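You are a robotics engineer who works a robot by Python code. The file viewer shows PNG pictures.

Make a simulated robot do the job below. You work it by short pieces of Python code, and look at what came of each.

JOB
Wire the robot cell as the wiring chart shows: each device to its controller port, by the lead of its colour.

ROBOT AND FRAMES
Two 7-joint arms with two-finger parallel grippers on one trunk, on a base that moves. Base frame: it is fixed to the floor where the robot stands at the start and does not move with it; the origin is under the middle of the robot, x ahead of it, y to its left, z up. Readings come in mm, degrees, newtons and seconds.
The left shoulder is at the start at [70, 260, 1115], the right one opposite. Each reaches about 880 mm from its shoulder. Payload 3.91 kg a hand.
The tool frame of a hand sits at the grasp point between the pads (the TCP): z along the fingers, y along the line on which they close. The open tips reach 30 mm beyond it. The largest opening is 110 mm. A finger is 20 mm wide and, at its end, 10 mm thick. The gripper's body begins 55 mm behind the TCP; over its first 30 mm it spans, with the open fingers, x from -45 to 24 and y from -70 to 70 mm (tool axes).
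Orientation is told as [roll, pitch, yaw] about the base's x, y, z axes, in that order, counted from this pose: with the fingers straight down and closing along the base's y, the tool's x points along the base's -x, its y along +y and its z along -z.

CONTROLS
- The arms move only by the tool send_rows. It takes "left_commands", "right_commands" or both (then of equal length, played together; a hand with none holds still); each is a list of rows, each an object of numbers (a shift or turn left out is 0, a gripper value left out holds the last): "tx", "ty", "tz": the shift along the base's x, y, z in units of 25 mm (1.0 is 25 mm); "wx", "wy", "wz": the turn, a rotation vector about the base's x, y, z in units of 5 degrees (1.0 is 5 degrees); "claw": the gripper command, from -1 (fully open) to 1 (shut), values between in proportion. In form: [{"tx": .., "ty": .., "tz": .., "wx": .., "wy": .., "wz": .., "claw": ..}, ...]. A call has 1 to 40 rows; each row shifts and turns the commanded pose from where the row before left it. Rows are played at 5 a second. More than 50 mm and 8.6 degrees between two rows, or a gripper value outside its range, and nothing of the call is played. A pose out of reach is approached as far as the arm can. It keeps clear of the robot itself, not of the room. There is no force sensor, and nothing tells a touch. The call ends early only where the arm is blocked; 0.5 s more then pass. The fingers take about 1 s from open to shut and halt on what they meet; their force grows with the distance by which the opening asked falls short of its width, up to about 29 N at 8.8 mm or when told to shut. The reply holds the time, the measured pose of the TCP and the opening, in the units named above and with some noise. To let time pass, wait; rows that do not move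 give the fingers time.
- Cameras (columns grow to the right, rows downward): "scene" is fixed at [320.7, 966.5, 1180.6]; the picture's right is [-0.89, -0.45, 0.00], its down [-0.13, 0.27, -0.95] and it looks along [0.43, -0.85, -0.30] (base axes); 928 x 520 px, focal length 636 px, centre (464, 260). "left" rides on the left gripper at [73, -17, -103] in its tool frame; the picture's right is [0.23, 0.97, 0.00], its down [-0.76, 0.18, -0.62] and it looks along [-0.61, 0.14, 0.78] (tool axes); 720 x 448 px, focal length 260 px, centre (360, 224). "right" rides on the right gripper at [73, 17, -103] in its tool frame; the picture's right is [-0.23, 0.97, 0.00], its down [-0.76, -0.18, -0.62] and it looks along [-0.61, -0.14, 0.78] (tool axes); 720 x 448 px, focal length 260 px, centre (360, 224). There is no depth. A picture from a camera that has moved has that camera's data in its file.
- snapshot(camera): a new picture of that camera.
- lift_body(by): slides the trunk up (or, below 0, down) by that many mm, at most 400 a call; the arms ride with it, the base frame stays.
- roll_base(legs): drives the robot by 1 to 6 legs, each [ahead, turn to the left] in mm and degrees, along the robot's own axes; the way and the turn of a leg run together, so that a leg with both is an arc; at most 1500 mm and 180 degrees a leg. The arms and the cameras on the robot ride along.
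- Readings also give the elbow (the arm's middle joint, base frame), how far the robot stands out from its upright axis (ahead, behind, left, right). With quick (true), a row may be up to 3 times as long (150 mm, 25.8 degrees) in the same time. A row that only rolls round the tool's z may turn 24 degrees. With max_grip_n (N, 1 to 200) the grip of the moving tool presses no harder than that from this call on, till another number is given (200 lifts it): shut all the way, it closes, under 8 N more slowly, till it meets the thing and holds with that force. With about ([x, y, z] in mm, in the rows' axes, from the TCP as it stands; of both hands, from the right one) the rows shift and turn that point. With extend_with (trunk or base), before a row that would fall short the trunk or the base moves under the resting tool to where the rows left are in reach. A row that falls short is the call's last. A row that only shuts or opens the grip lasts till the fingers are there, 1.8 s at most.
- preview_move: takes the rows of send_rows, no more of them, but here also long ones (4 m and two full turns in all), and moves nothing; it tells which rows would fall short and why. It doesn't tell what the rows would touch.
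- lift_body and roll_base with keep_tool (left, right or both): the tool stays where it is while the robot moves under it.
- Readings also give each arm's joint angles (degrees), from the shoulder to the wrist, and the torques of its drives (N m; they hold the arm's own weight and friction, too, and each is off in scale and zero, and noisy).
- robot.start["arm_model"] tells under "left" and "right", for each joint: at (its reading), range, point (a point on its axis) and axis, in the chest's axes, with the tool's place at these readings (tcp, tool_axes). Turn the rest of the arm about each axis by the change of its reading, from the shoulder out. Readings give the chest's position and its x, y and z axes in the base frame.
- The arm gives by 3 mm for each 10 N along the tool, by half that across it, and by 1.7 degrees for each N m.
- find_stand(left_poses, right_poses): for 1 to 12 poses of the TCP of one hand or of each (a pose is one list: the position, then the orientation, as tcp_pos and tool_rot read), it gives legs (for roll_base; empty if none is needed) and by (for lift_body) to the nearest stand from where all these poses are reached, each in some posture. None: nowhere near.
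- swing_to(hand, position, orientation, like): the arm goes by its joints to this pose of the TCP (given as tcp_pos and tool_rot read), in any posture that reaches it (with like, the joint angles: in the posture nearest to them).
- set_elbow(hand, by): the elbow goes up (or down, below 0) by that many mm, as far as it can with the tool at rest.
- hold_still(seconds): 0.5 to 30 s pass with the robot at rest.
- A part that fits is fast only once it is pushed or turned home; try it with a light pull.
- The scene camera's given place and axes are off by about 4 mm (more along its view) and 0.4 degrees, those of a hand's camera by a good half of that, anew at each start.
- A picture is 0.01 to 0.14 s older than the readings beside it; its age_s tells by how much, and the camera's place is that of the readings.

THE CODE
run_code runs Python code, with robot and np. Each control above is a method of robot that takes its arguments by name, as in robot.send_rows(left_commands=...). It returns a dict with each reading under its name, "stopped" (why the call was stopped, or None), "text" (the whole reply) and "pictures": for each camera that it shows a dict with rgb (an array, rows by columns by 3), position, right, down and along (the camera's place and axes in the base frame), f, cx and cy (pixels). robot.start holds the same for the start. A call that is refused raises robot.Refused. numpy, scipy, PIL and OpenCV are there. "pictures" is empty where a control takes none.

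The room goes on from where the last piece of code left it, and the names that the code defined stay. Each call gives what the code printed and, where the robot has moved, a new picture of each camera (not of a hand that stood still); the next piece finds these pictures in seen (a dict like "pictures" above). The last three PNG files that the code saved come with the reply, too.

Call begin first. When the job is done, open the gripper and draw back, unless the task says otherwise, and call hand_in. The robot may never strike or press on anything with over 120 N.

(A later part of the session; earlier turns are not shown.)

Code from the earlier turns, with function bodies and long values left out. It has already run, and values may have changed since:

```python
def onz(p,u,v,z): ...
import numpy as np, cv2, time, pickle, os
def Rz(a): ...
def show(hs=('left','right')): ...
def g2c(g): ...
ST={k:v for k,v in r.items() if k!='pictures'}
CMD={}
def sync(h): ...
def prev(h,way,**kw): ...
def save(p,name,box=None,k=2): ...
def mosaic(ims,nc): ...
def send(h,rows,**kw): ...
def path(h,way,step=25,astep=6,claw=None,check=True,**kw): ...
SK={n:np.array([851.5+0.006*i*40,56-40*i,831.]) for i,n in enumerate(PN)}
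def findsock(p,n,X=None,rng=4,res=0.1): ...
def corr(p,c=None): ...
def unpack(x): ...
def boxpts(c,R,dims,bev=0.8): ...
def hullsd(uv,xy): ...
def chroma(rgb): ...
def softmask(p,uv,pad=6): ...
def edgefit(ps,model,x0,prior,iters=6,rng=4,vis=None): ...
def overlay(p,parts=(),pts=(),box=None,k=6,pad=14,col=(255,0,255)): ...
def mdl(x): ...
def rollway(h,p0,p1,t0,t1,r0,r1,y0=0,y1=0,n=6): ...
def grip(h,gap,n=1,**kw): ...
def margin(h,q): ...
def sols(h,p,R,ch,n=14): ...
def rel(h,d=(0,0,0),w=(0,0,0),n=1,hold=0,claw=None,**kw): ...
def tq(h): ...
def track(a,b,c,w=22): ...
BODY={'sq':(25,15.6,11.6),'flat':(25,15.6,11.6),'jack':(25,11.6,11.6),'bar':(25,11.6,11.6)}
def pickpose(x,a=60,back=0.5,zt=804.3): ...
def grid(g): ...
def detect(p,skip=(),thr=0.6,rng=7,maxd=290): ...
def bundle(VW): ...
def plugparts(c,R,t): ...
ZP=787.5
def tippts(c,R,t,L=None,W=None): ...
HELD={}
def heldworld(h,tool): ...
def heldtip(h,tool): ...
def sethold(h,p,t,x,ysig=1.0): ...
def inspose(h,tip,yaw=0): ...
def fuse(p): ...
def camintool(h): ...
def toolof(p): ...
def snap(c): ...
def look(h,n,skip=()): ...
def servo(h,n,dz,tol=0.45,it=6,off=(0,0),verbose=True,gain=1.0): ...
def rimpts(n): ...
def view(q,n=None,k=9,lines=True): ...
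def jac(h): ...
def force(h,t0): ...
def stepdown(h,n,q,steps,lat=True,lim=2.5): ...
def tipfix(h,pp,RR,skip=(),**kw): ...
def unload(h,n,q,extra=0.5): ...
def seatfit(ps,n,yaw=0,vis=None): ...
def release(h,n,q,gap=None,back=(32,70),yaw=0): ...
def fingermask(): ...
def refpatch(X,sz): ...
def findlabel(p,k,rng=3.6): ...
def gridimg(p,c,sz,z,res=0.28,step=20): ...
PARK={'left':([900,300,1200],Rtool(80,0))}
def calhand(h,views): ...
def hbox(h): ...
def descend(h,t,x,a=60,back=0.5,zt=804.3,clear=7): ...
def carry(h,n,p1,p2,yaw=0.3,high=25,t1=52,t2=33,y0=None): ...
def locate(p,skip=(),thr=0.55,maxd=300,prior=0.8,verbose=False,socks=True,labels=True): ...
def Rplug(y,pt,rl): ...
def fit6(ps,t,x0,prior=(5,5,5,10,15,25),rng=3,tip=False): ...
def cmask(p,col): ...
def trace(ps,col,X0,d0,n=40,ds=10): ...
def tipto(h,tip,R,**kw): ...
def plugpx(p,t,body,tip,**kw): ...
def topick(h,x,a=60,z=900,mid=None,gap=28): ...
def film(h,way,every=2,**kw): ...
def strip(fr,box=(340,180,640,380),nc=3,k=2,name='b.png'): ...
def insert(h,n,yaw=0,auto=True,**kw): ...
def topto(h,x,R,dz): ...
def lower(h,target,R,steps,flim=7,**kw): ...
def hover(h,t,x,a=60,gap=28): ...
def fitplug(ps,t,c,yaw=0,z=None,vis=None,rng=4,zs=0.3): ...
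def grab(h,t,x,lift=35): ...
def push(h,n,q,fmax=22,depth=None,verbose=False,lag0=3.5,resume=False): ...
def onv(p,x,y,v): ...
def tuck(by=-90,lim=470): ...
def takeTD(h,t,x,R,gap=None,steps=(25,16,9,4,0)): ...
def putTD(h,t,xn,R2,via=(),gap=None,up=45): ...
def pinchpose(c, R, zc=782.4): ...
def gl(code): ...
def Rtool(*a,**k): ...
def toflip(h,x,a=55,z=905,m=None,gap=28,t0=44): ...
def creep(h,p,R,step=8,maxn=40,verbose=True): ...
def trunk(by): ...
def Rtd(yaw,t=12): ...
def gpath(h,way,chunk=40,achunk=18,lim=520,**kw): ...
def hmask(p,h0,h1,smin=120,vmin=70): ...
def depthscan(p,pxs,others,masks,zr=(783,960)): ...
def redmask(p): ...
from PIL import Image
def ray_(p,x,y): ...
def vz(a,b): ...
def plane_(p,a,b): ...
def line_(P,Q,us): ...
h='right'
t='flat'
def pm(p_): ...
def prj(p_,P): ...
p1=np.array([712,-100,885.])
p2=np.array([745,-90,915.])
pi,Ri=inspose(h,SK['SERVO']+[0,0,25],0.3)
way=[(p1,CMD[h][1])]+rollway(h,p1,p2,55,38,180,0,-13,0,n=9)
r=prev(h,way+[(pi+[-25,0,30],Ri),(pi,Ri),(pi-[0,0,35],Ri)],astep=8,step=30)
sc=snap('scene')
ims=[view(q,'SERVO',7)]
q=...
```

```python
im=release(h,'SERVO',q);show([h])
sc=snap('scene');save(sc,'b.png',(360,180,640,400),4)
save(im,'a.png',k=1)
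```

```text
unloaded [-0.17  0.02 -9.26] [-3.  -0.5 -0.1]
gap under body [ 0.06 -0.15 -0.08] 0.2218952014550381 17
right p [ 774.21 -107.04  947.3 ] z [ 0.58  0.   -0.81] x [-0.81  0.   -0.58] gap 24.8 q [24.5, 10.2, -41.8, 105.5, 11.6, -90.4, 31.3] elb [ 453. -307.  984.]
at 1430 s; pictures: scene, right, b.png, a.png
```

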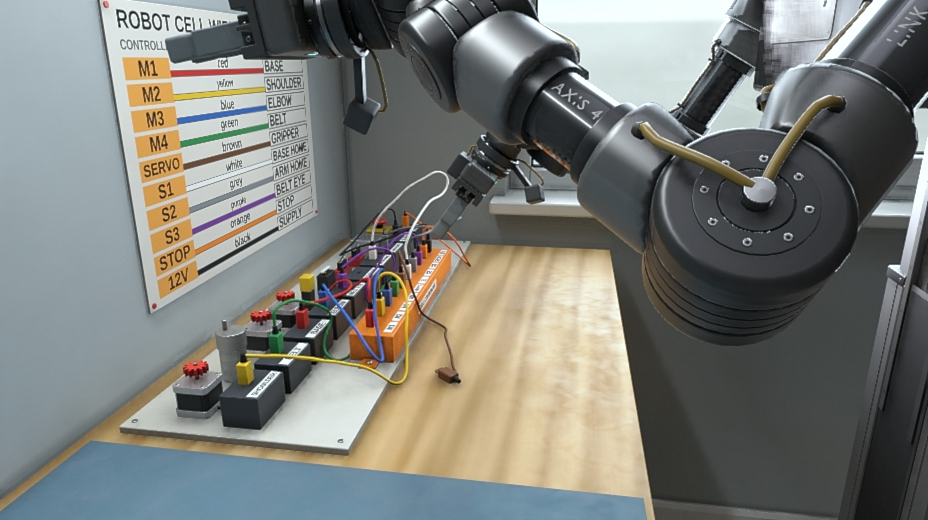

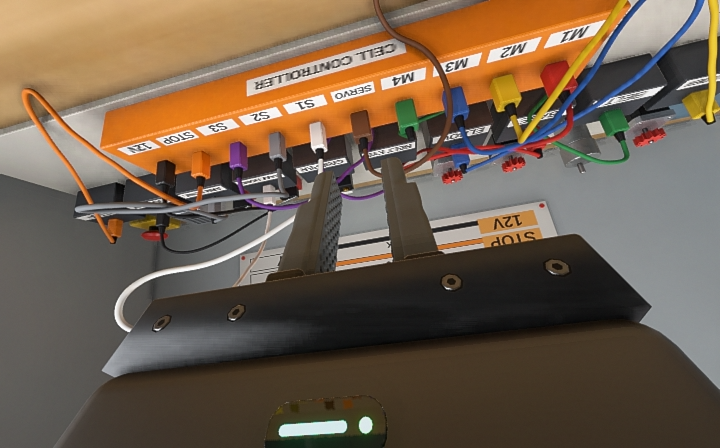

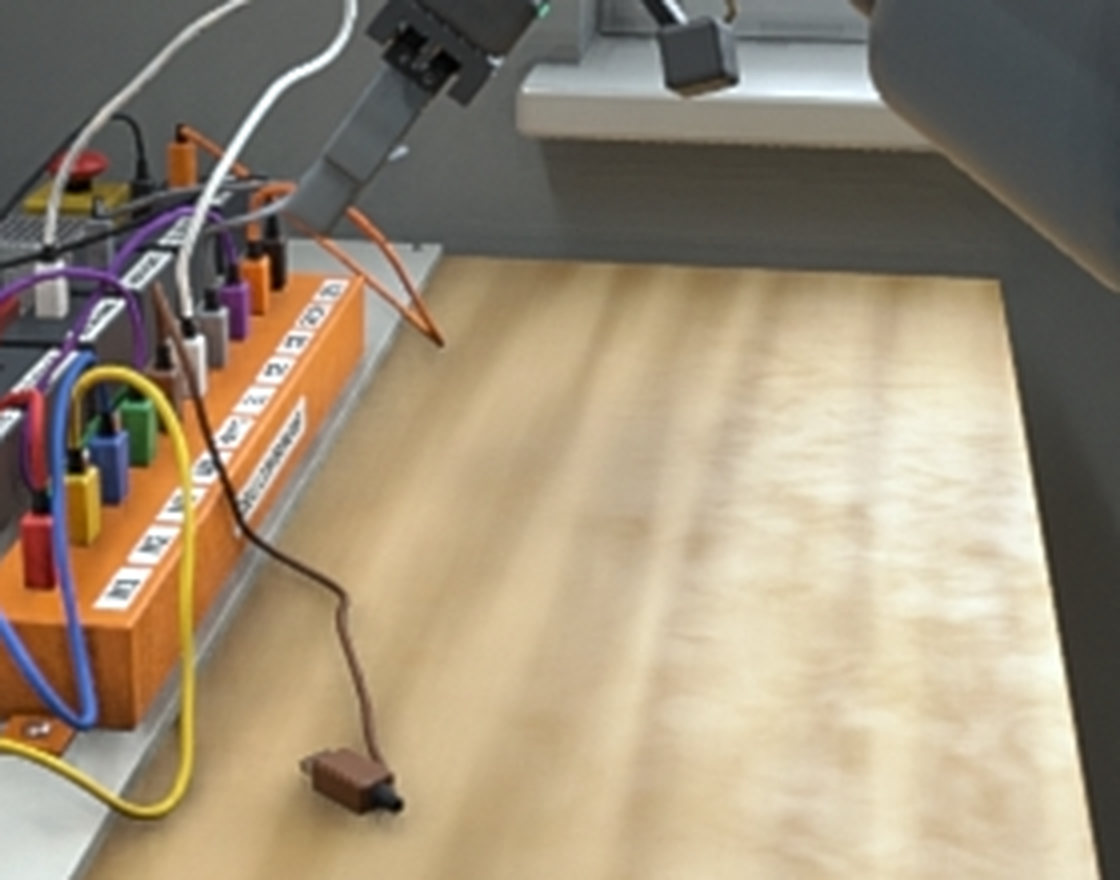

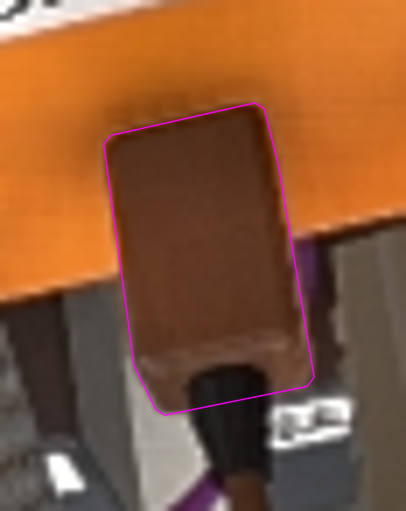

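```python
cB=onz(sc,448,375,ZP);print(cB)
Rg=Rtd(-25,22)
w=[(np.array([735,-40,930.]),Rtool(32,0)),(np.array([715,60,900.]),Rtool(26,-10)),(topto(h,cB,Rg,50),Rg)]
r=prev(h,w);print(r)
if r.startswith('every'):
    path(h,w);show([h]);p=snap(h);Image.fromarray(p['rgb']).resize((1440,896),Image.LANCZOS).save('a.png')
```

```text
[738.26  94.48 787.5 ]
right hand would fall short: row 12 (row 12: the arm would meet the robot's body; short by 17.0 mm and 5.0 degrees; the last pose is in reach with the trunk moved by -100.0 mm; with extend_with the robot looks for a place from which the rows are in reach)
at 1430 s; pictures: scene
```

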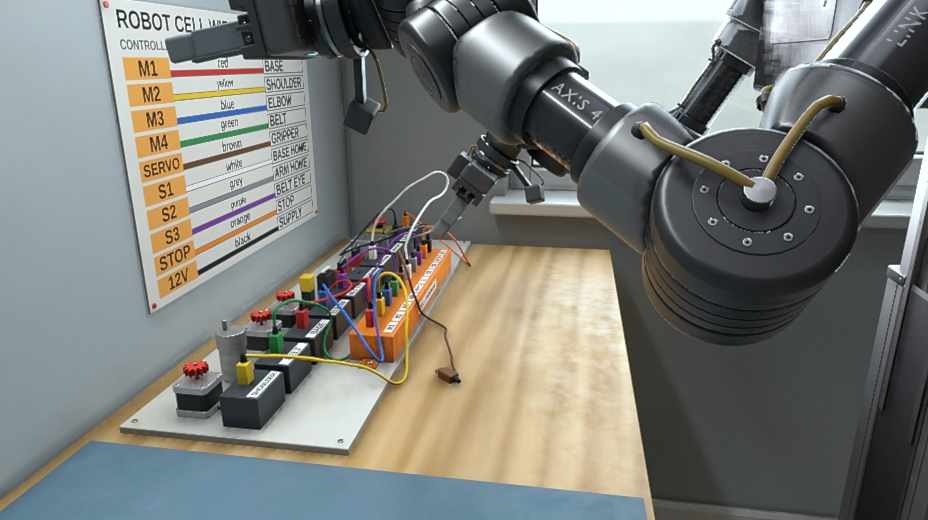

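```python
w=[(np.array([720,-140,950.]),Rtool(35,0)),(np.array([680,-230,950.]),Rtool(35,0))]
r=prev('right',w);print(r);gpath('right',w,chunk=60,lim=530);show(['right']);print(ST['stands out'])
h='left';sync(h)
Rg=Rtd(-30,14)
w=[(np.array([810,230,1060.]),Rtool(50,0)),(np.array([745,140,950.]),Rtool(25,-15)),(topto(h,cB,Rg,55),Rg)]
r=prev(h,w);print(r);show([h])
```

```text
every row is in reach
right p [ 679.97 -228.17  949.4 ] z [ 0.57  0.01 -0.82] x [-0.82 -0.   -0.58] gap 24.8 q [3.8, 15.5, -22.5, 127.6, 17.3, -93.0, 9.7] elb [ 329. -349.  955.]
[726.0, 284.0, 542.0, 420.0]
every row is in reach
left p [ 899.99  299.87 1195.2 ] z [ 0.98 -0.01 -0.18] x [-0.18  0.   -0.98] gap 21.0 q [37.3, 34.1, -26.2, 110.1, -8.3, -57.5, 48.7] elb [ 492.  460. 1082.]
at 1434 s; pictures: scene, right
```

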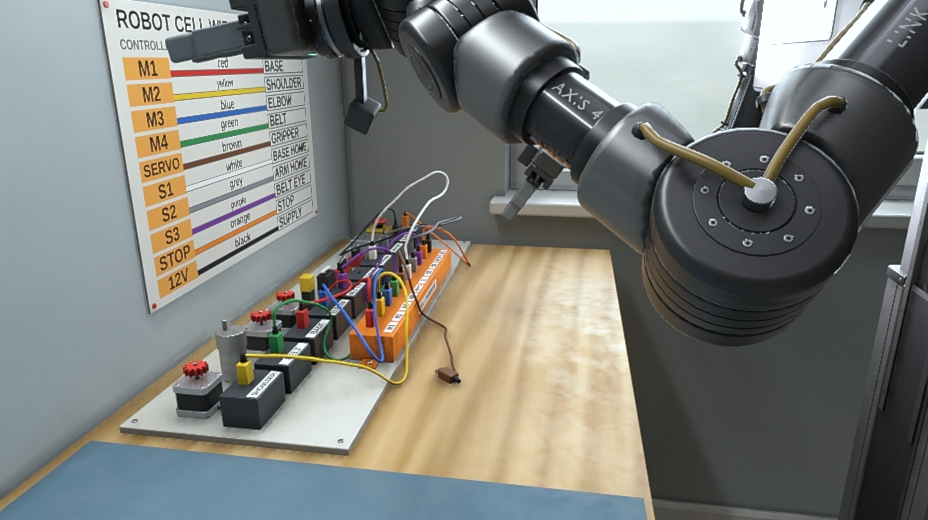

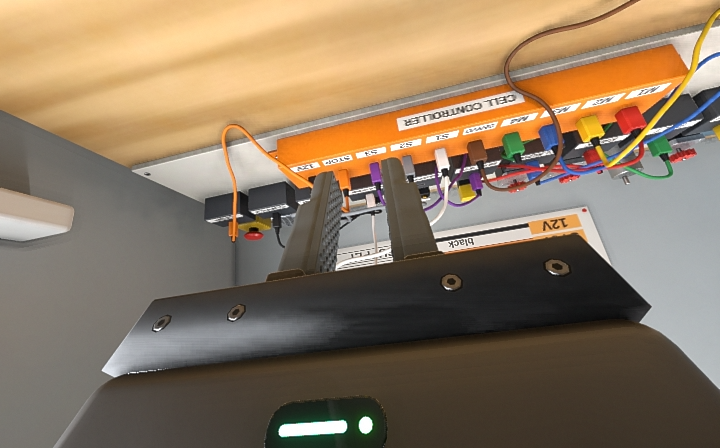

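```python
w[-1]=(topto(h,cB+[-6,0,0],Rg,55),Rg)
path(h,w,claw=g2c(28));show([h]);p=snap(h);Image.fromarray(p['rgb']).resize((1440,896),Image.LANCZOS).save('a.png')
```

```text
left p [726.18 100.29 868.3 ] z [ 0.21 -0.12 -0.97] x [-0.84  0.48 -0.25] gap 27.8 q [14.3, -8.7, -12.1, 96.4, -9.1, -98.6, -7.8] elb [400. 199. 966.]
at 1439 s; pictures: scene, left, a.png
```

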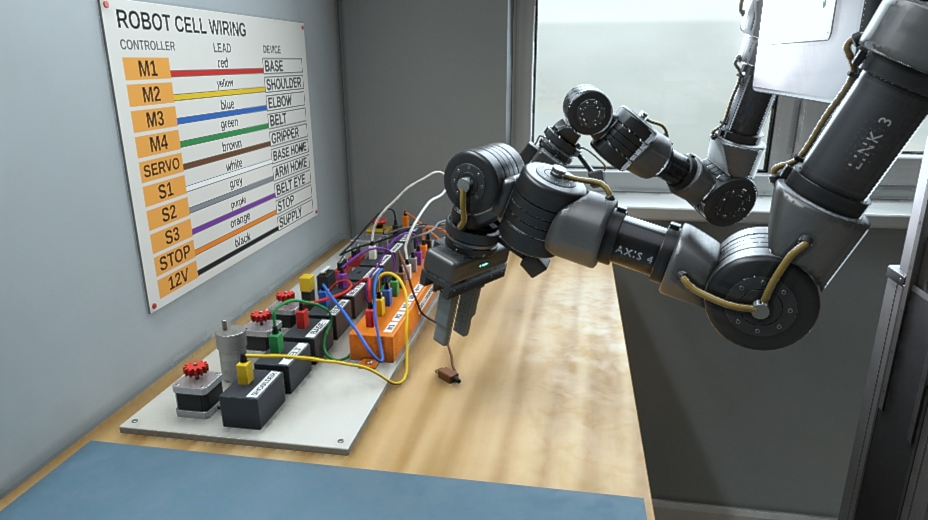

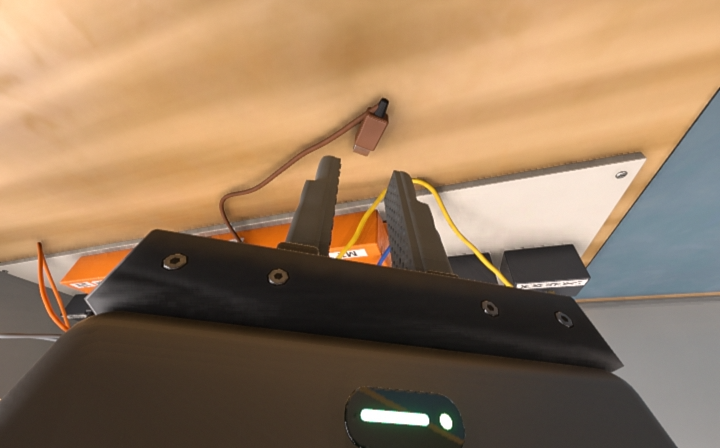

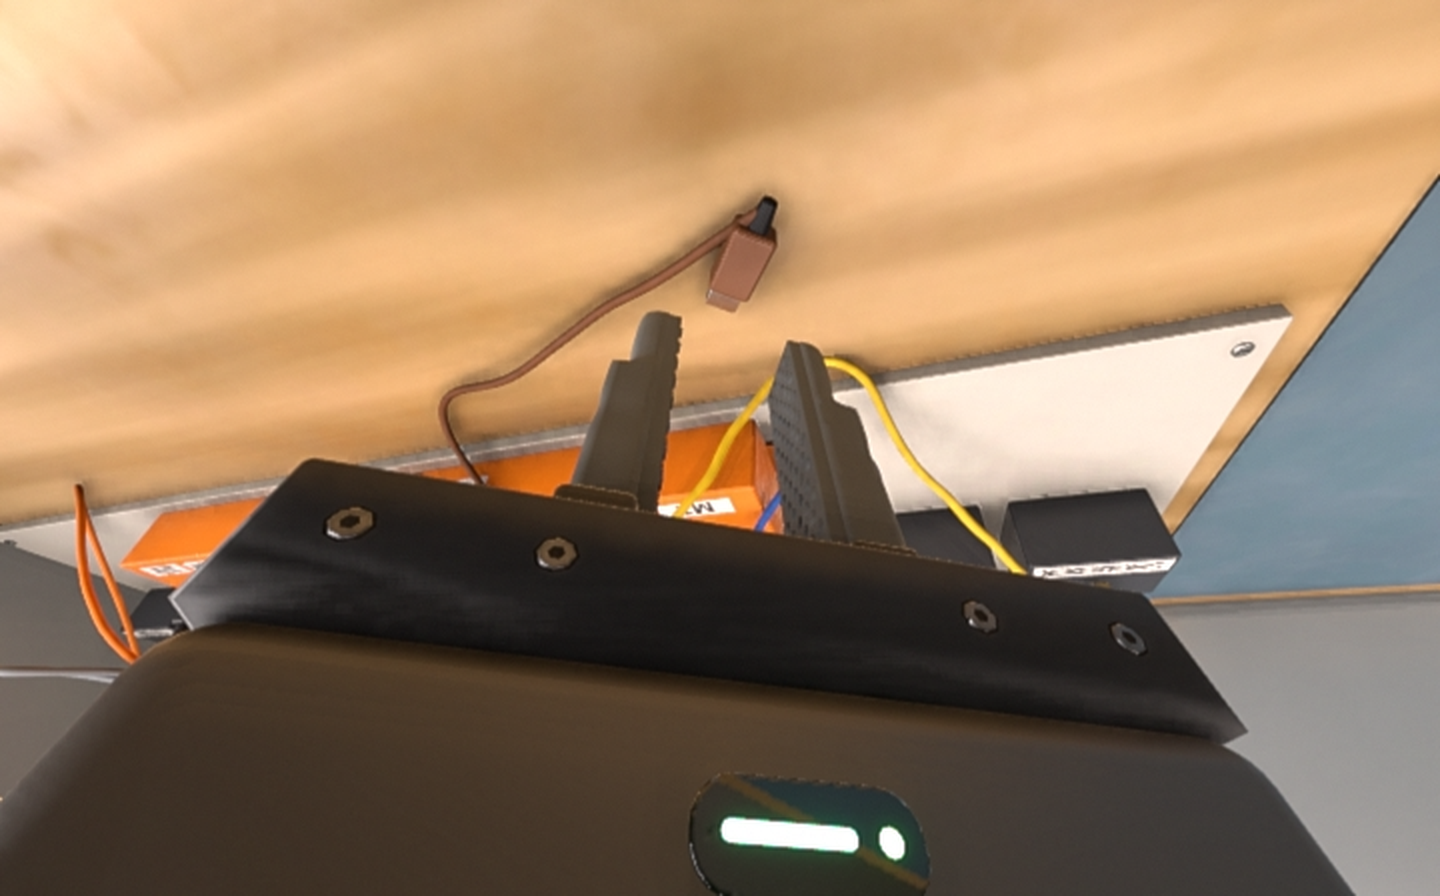

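```python
xB,e,m=plugpx(p,t,(371,132),(361,151));print(xB,e)
im=overlay(p,parts=list(m),box=(290,80,410,180),k=9)
(im if hasattr(im,'save') else Image.fromarray(im)).save('a.png')
a_=Rz(xB[3])
for px in [(376,107),(360,118),(345,129),(330,139),(310,150),(280,170),(255,188),(225,197)]:
    for z_ in (783.3,787.5):
        c=onz(p,*px,z_);print(px,z_,(a_.T@(c-xB[:3])).round(1)[:2],end='  ')
    print()
```

```text
[735.38  98.08 787.5  -38.64] 0.1393194052884432
(376, 107) 783.3 [-14.5  -2.8]  (376, 107) 787.5 [-16.6  -3.6]  
(360, 118) 783.3 [-3.  -9.7]  (360, 118) 787.5 [ -5.4 -10.4]  
(345, 129) 783.3 [  9.2 -16.5]  (345, 129) 787.5 [  6.5 -17. ]  
(330, 139) 783.3 [ 21.6 -24.2]  (330, 139) 787.5 [ 18.6 -24.5]  
(310, 150) 783.3 [ 37.6 -35.9]  (310, 150) 787.5 [ 34.2 -35.9]  
(280, 170) 783.3 [ 68.5 -55. ]  (280, 170) 787.5 [ 64.3 -54.6]  
(255, 188) 783.3 [100.5 -73.7]  (255, 188) 787.5 [ 95.6 -72.8]  
(225, 197) 783.3 [ 126.2 -100.5]  (225, 197) 787.5 [120.6 -98.9]
at 1439 s; pictures: a.png
```

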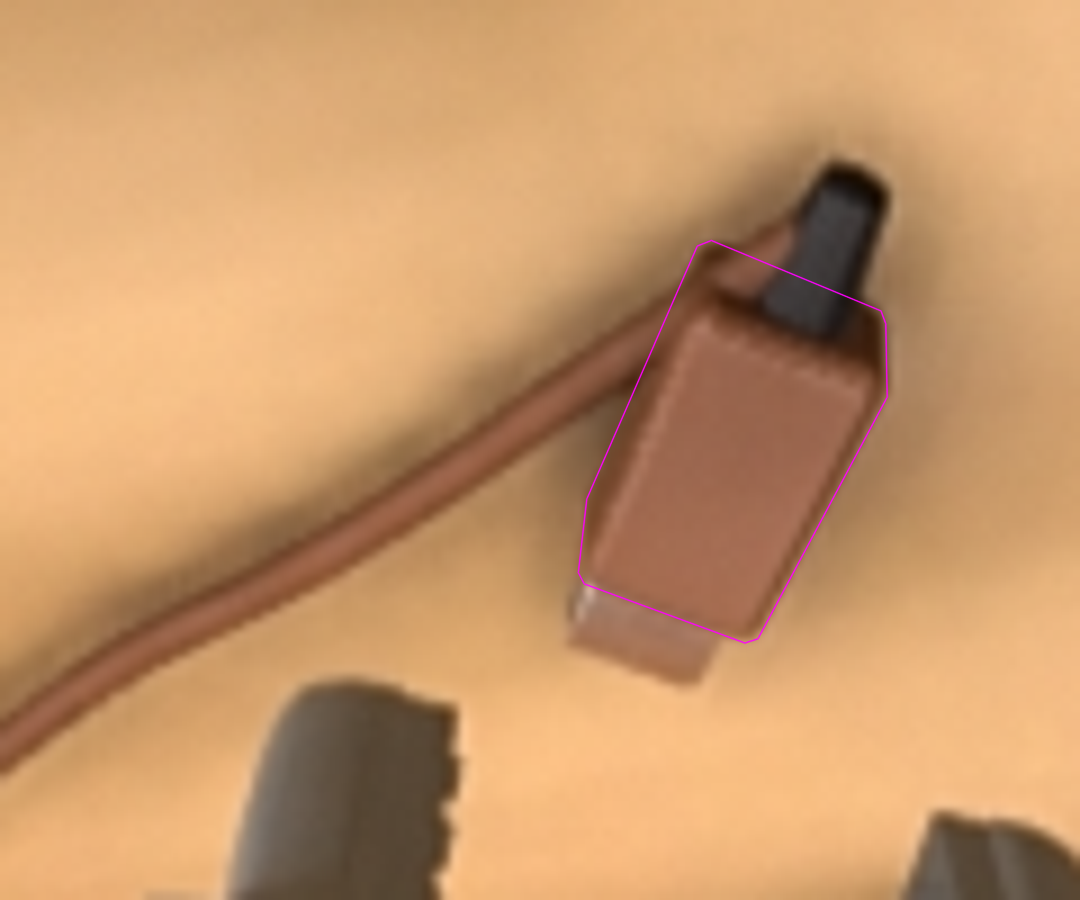

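```python
Rg=Rtd(xB[3],10);R2=Rtd(22,10)
xg=xB.copy();xg[:2]+=Rz(xB[3])[:2,0]*2.5
tn=np.array([727,82.])
r=prev(h,[(topto(h,xg,Rg,35),Rg),(topto(h,xg,Rg,3.5),Rg),(topto(h,xg,Rg,14),Rg),(topto(h,tn,R2,14),R2),(topto(h,tn,R2,3.5),R2)]);print(r)
assert r.startswith('every')
path(h,[(topto(h,xg,Rg,30),Rg)]);p=snap(h);xB2,e,n_,m=fitplug([p],t,xB[:2],xB[3],rng=3);print(xB2,e)
xg=xB2.copy();xg[:2]+=Rz(xB2[3])[:2,0]*2.5
grip(h,23);lower(h,topto(h,xg,Rg,3.3),Rg,(16,8,3,0));show([h])
im=snap(h);save(im,'a.png',(220,80,500,300),4)
```

```text
every row is in reach
[733.77  98.56 787.5  -38.47] 0.1151337213182551
left p [731.24 101.48 818.6 ] z [ 0.14 -0.11 -0.98] x [-0.77  0.62 -0.18] gap 23.1 q [15.7, -8.2, -13.0, 85.4, -2.2, -93.2, -22.2] elb [407. 202. 967.]
at 1443 s; pictures: scene, left, a.png
```

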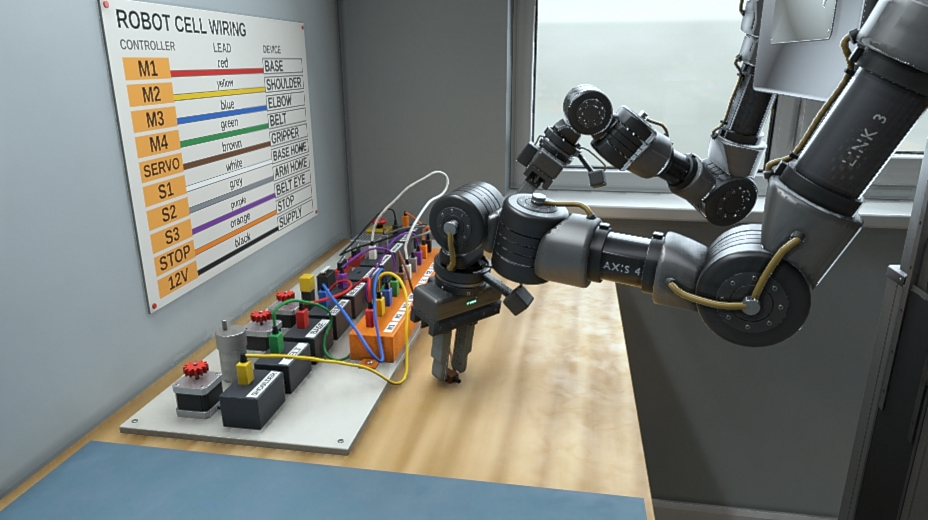

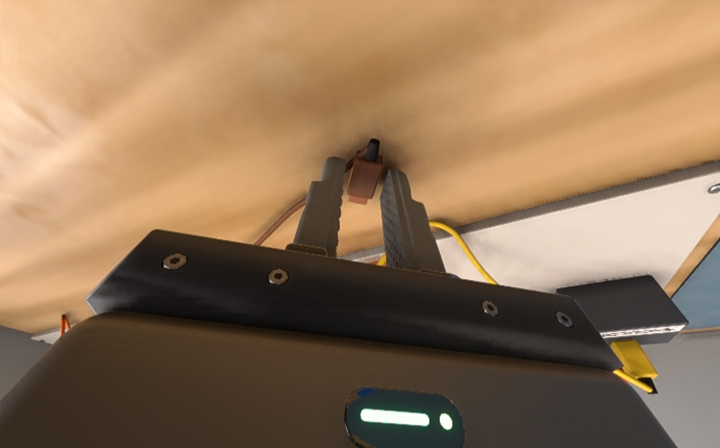

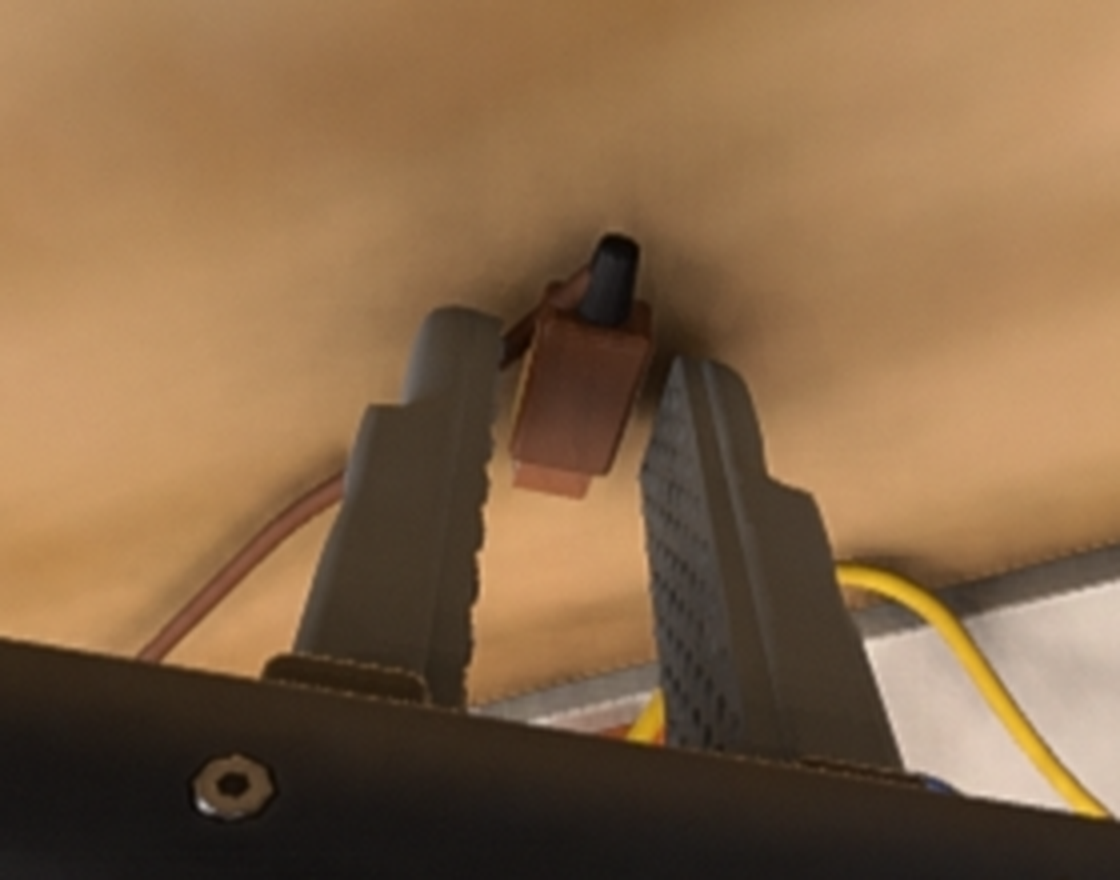

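```python
send(h,[dict(claw=1.0)]);show([h]);rel(h,(0,0,8));i1=snap(h)
g_=ST['left_finger_gap'];print(g_)
if g_>13:
    path(h,[(topto(h,tn,R2,12),R2)],step=15);i2=snap(h)
    lower(h,topto(h,tn,R2,3.5),R2,(4,1.2));show([h])
    grip(h,BODY[t][1]+5);grip(h,28);rel(h,(0,0,45),n=2);i3=snap(h)
    save(mosaic([i['rgb'][60:300,220:500] for i in (i1,i2,i3)],3),'a.png',k=2)
```

```text
left p [731.56 101.49 818.5 ] z [ 0.13 -0.11 -0.99] x [-0.77  0.62 -0.17] gap 14.9 q [15.9, -8.4, -12.6, 85.0, -2.3, -93.6, -22.5] elb [409. 199. 971.]
14.9
left p [721.46  80.51 819.4 ] z [ 0.17  0.07 -0.98] x [-0.91 -0.36 -0.18] gap 14.9 q [20.9, -2.0, -39.4, 82.7, 28.0, -95.8, 32.2] elb [436. 227. 976.]
at 1451 s; pictures: scene, left, a.png
```

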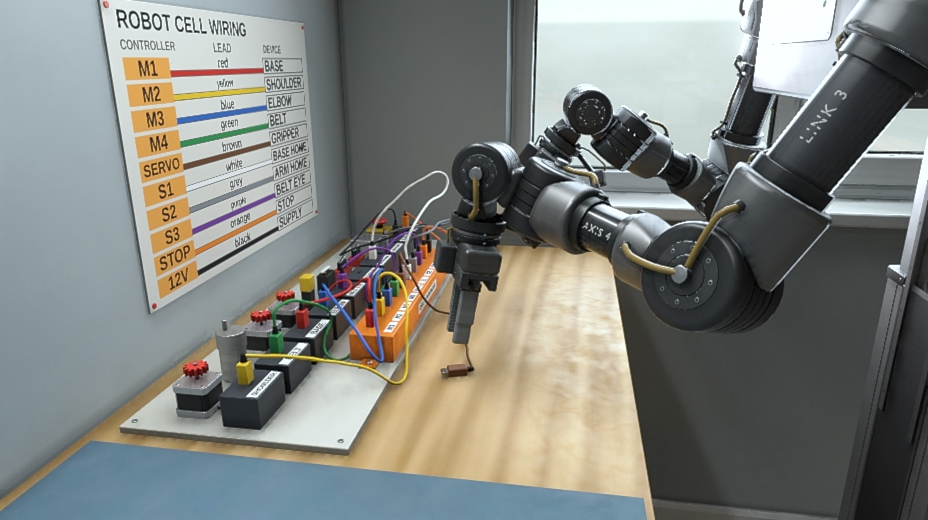

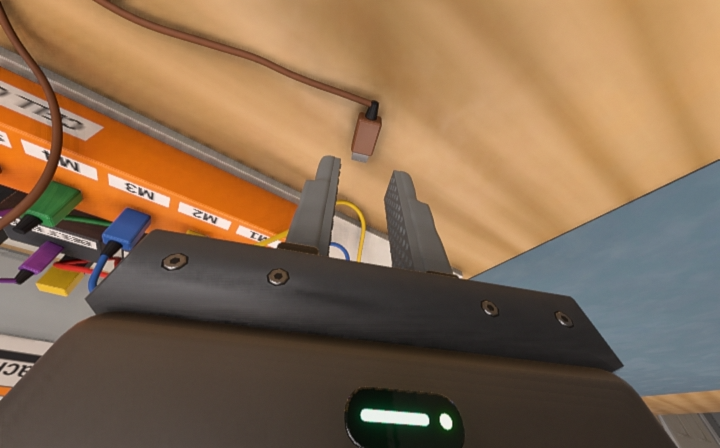

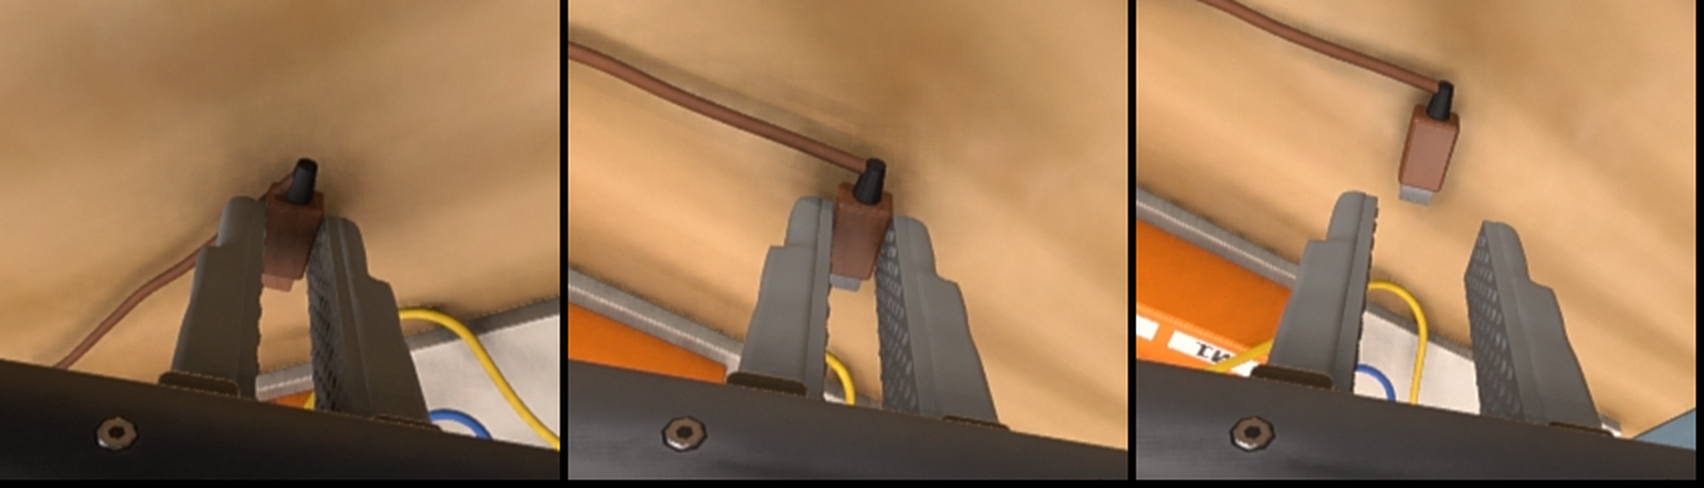

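```python
p=snap(h);xB,e,m=plugpx(p,t,(367,136),(359,157));print(xB,e)
w=[(np.array([740,140,960.]),Rtool(25,10)),(np.array([810,240,1070.]),Rtool(50,0)),(np.array(PARK['left'][0],float),PARK['left'][1])]
r=prev(h,w);print(r);assert r.startswith('every')
path(h,w);show([h])
h='right';sync(h)
pp,RR=pickpose(xB,55,1.5);m_=np.array([735,0,945.])
w0=[(np.array([720,-130,955.]),Rtool(38,0)),(m_,Rtool(44,0))]
way=rollway(h,m_,[pp[0]+3,pp[1],905],44,53,0,180,0,xB[3],n=9)
print(prev(h,w0+way+[(pp+[0,0,24],RR),(pp,RR)],astep=8,step=30))
```

```text
[725.93  81.98 787.5   21.13] 0.11919461059681115
every row is in reach
left p [ 898.18  299.79 1200.1 ] z [ 0.98 -0.01 -0.18] x [-0.18  0.   -0.98] gap 27.8 q [31.9, -2.9, 13.9, 110.5, -18.7, -61.8, 4.9] elb [ 503.  250. 1014.]
every row is in reach
at 1456 s; pictures: scene, left
```

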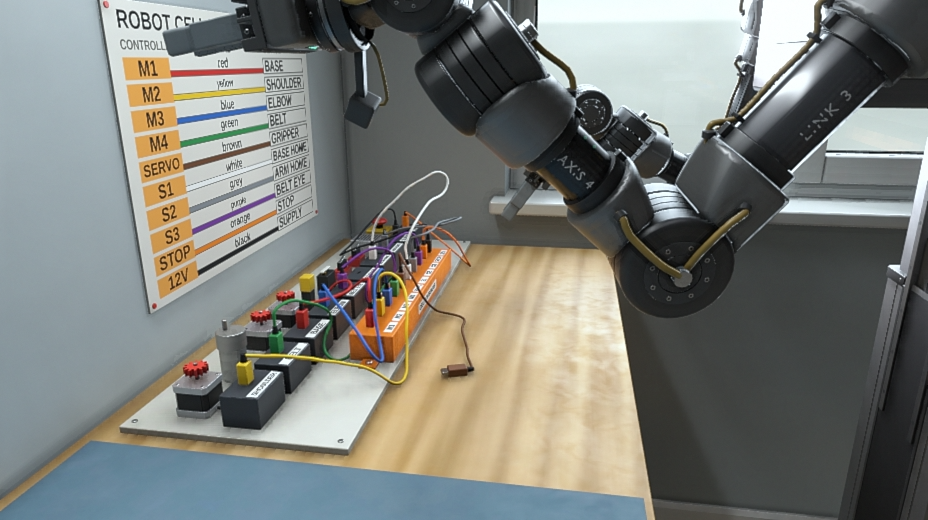

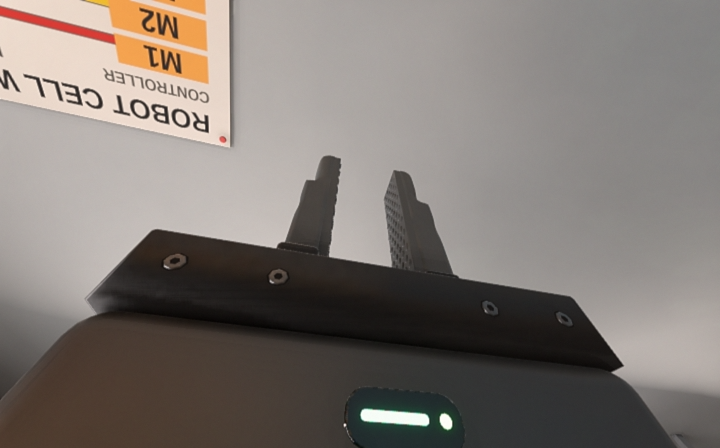

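```python
gpath(h,w0,chunk=70,lim=530)
toflip(h,xB,m=m_)
xB2,imh=hover(h,t,xB,a=55,gap=26);show([h])
save(imh,'a.png',k=1)
```

```text
right p [709.21  74.18 906.6 ] z [ 0.74  0.29 -0.6 ] x [0.57 0.21 0.8 ] gap 27.8 q [79.1, -8.4, -127.2, 96.1, -40.9, -66.2, -17.6] elb [ 636. -181. 1227.]
[724.0, 284.0, 355.0, 325.0]
plug [726.47  82.64 787.5   21.2 ] 0.15 55 marks 3
right p [702.7   74.06 830.6 ] z [ 0.77  0.29 -0.57] x [0.53 0.21 0.82] gap 25.9 q [70.0, -8.9, -138.1, 85.8, -11.5, -67.8, -39.4] elb [ 618. -178. 1170.]
at 1474 s; pictures: scene, right, a.png
```

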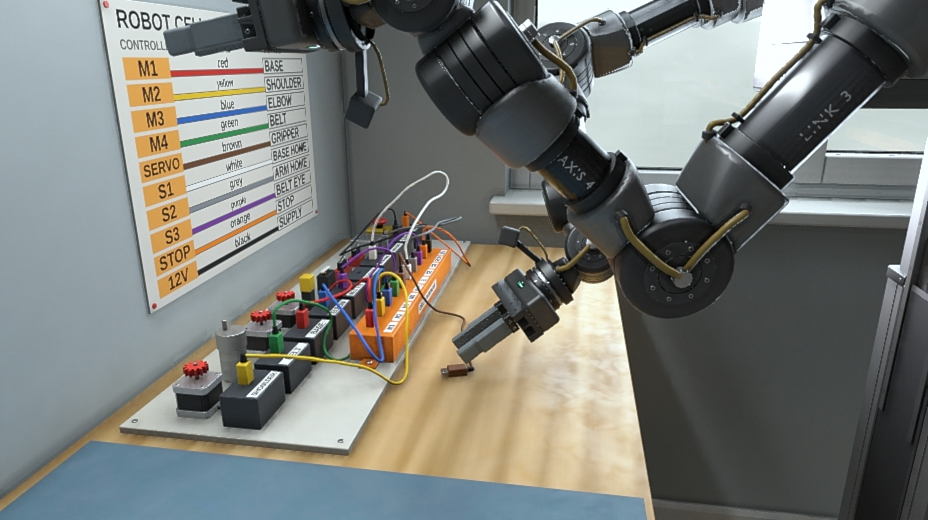

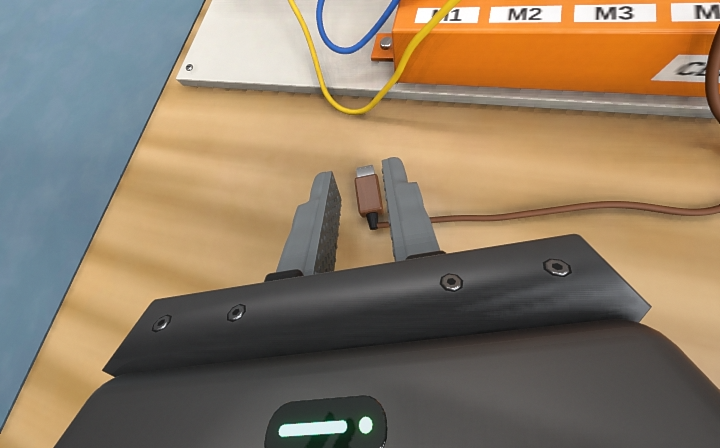

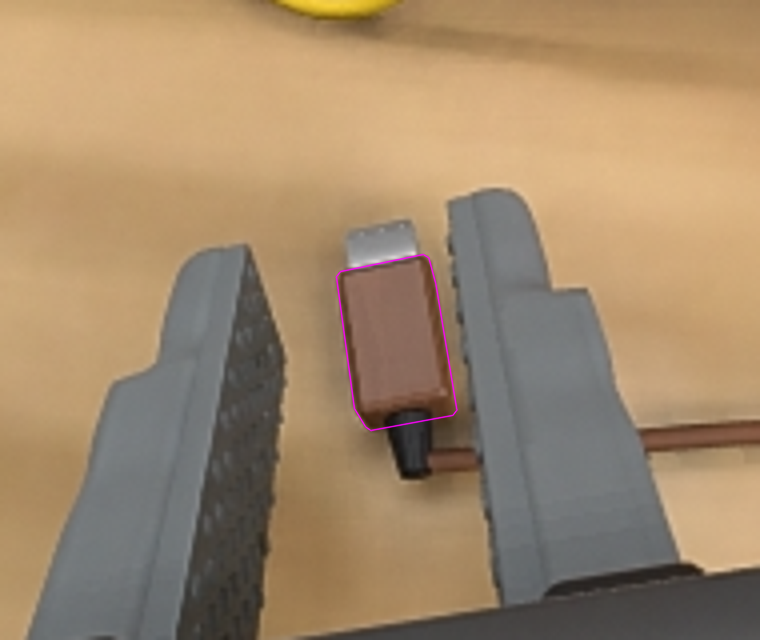

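```python
x2,imd=descend(h,t,xB2,a=55,back=1.5);print(x2)
res=grab(h,t,x2);img=res if isinstance(res,np.ndarray) else res[-1]
show([h]);print(HELD[h])
save(mosaic([imd,img],2),'b.png',k=1)
```

```text
off [-0.56  0.71 -0.66] F [-1.1  0.4  0.7]
plug [726.77  81.76 787.5   21.81] 0.13
[726.77  81.76 787.5   21.81]
gap 15.0 hold (array([0.28, 0.35]), 0.36274591886204355, 41) [-2.62  0.15 27.08] marks 0
gap 15.0
right p [706.66  76.1  840.9 ] z [ 0.76  0.29 -0.57] x [0.53 0.21 0.82] gap 15.0 q [68.0, -5.0, -132.6, 87.1, -6.0, -68.4, -51.5] elb [ 619. -204. 1159.]
{'t': 'flat', 'c': array([-2.62,  0.15, 27.08]), 'R': array([[ 0.57,  0.  ,  0.82],
       [ 0.  , -1.  , -0.  ],
       [ 0.82,  0.  , -0.57]])}
at 1479 s; pictures: scene, right, b.png
```

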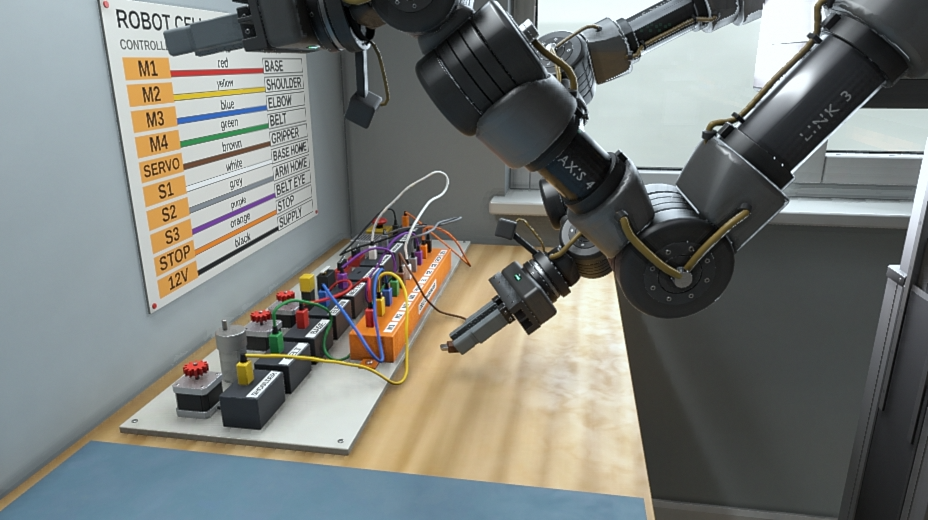

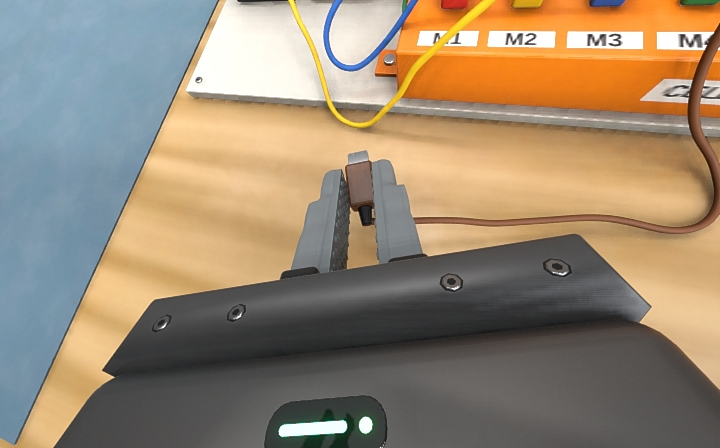

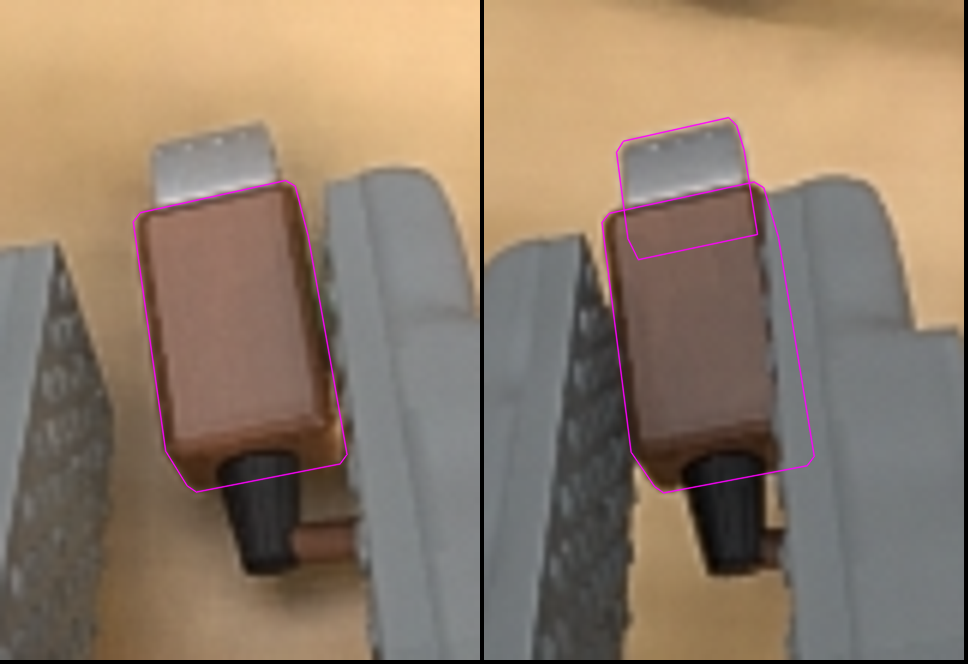

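```python
p1=np.array([712,30,890.]);p2=np.array([745,-40,930.])
pi,Ri=inspose(h,SK['GRIPPER']+[0,0,25],0.3);print(pi)
way=[(p1,CMD[h][1])]+rollway(h,p1,p2,55,38,180,0,21,0,n=9)
app=[(np.array([800,-70,990.]),Ri),(np.array([pi[0],-100,1000.]),Ri),(pi+[0,0,80],Ri),(pi,Ri),(pi-[0,0,36],Ri)]
r=prev(h,way+app,astep=8,step=30);print(r)
r=prev(h,way,astep=8,step=30);print(r)
if r.startswith('every'):
    fr=film(h,way,every=1,astep=8,step=30);show([h]);print(ST['stands out'])
    sc=snap('scene');save(sc,'b.png',(360,180,640,400),4)
```

```text
[ 928.51 -166.39  898.06]
every row is in reach
every row is in reach
right p [745.32 -40.45 928.6 ] z [ 0.62  0.   -0.79] x [-0.79 -0.   -0.62] gap 14.9 q [34.9, 10.5, -72.0, 101.4, 43.9, -90.3, 28.2] elb [ 503. -298. 1015.]
[724.0, 284.0, 355.0, 362.0]
at 1490 s; pictures: scene, right, b.png
```

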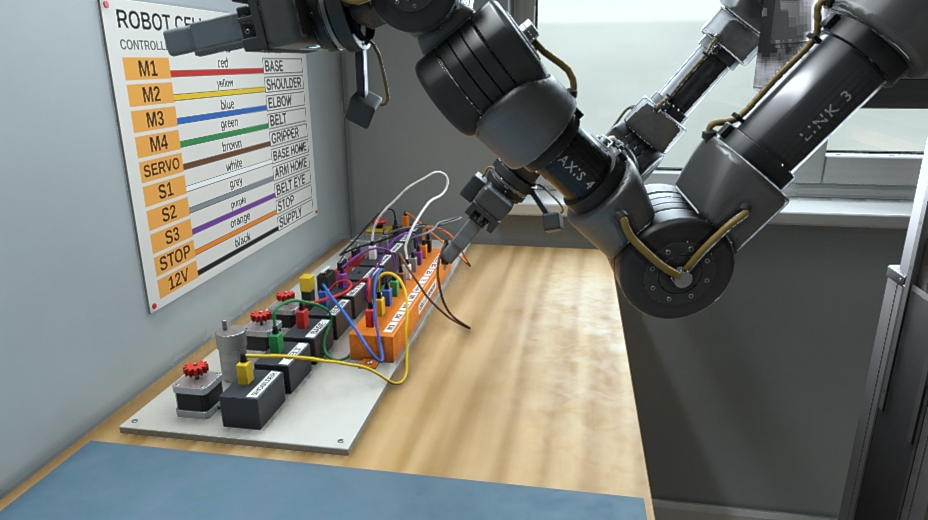

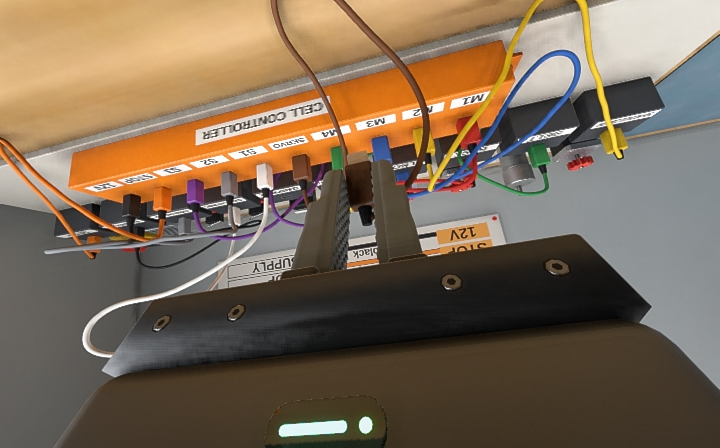

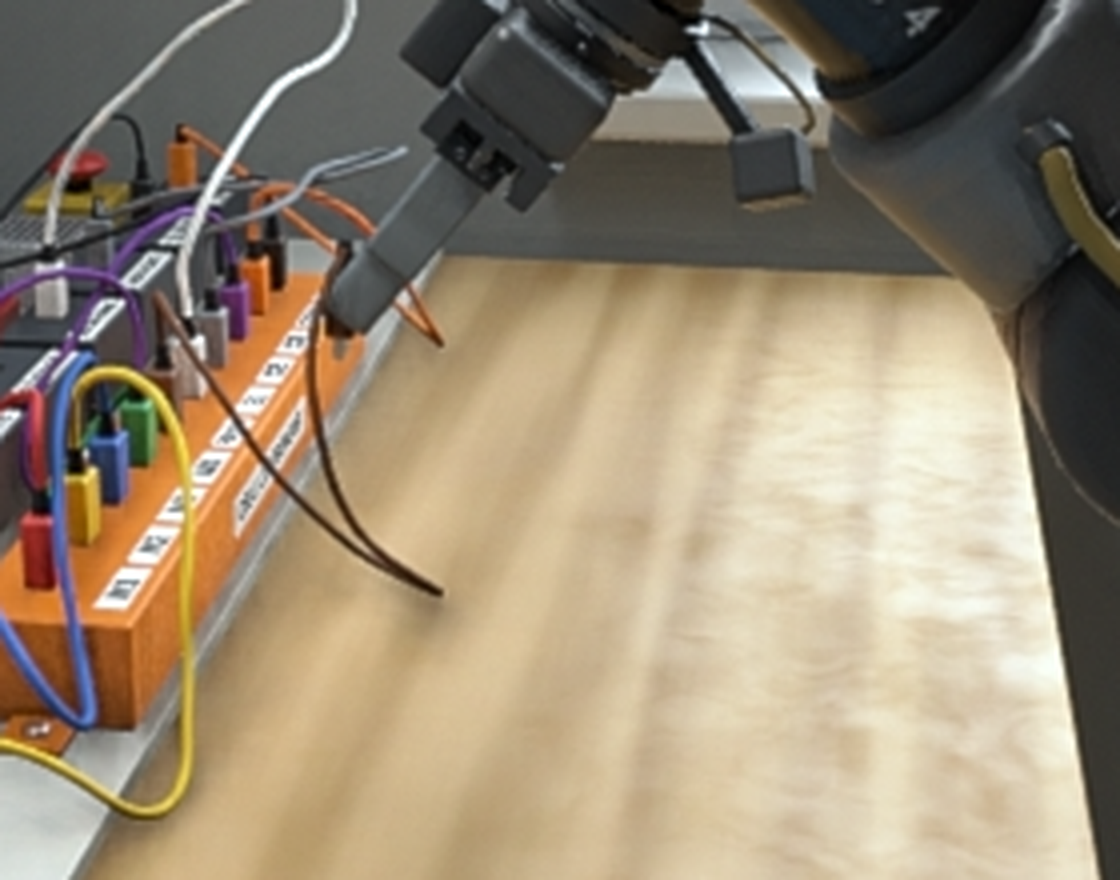

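```python
w=[(np.array([750,-110,965.]),Ri),(np.array([770,-150,1000.]),Ri)]
ims=[]
for w_ in w:
    gpath(h,[w_],chunk=90,lim=530,step=15);show([h]);ims.append(snap(h))
sc=snap('scene');save(sc,'b.png',(340,140,620,360),4)
save(mosaic([i['rgb'][0:300,160:560] for i in ims],2),'a.png',k=2)
```

```text
right p [ 748.86 -110.04  966.6 ] z [ 0.57  0.   -0.82] x [-0.82 -0.   -0.57] gap 14.9 q [32.0, 15.7, -60.0, 110.4, 44.8, -97.3, 16.4] elb [ 488. -334. 1015.]
right p [ 770.39 -148.4  1000.3 ] z [ 0.57  0.   -0.82] x [-0.82 -0.01 -0.57] gap 14.9 q [32.4, 16.5, -51.3, 112.3, 47.1, -101.1, 6.1] elb [ 495. -343. 1017.]
at 1493 s; pictures: scene, right, b.png, a.png
```

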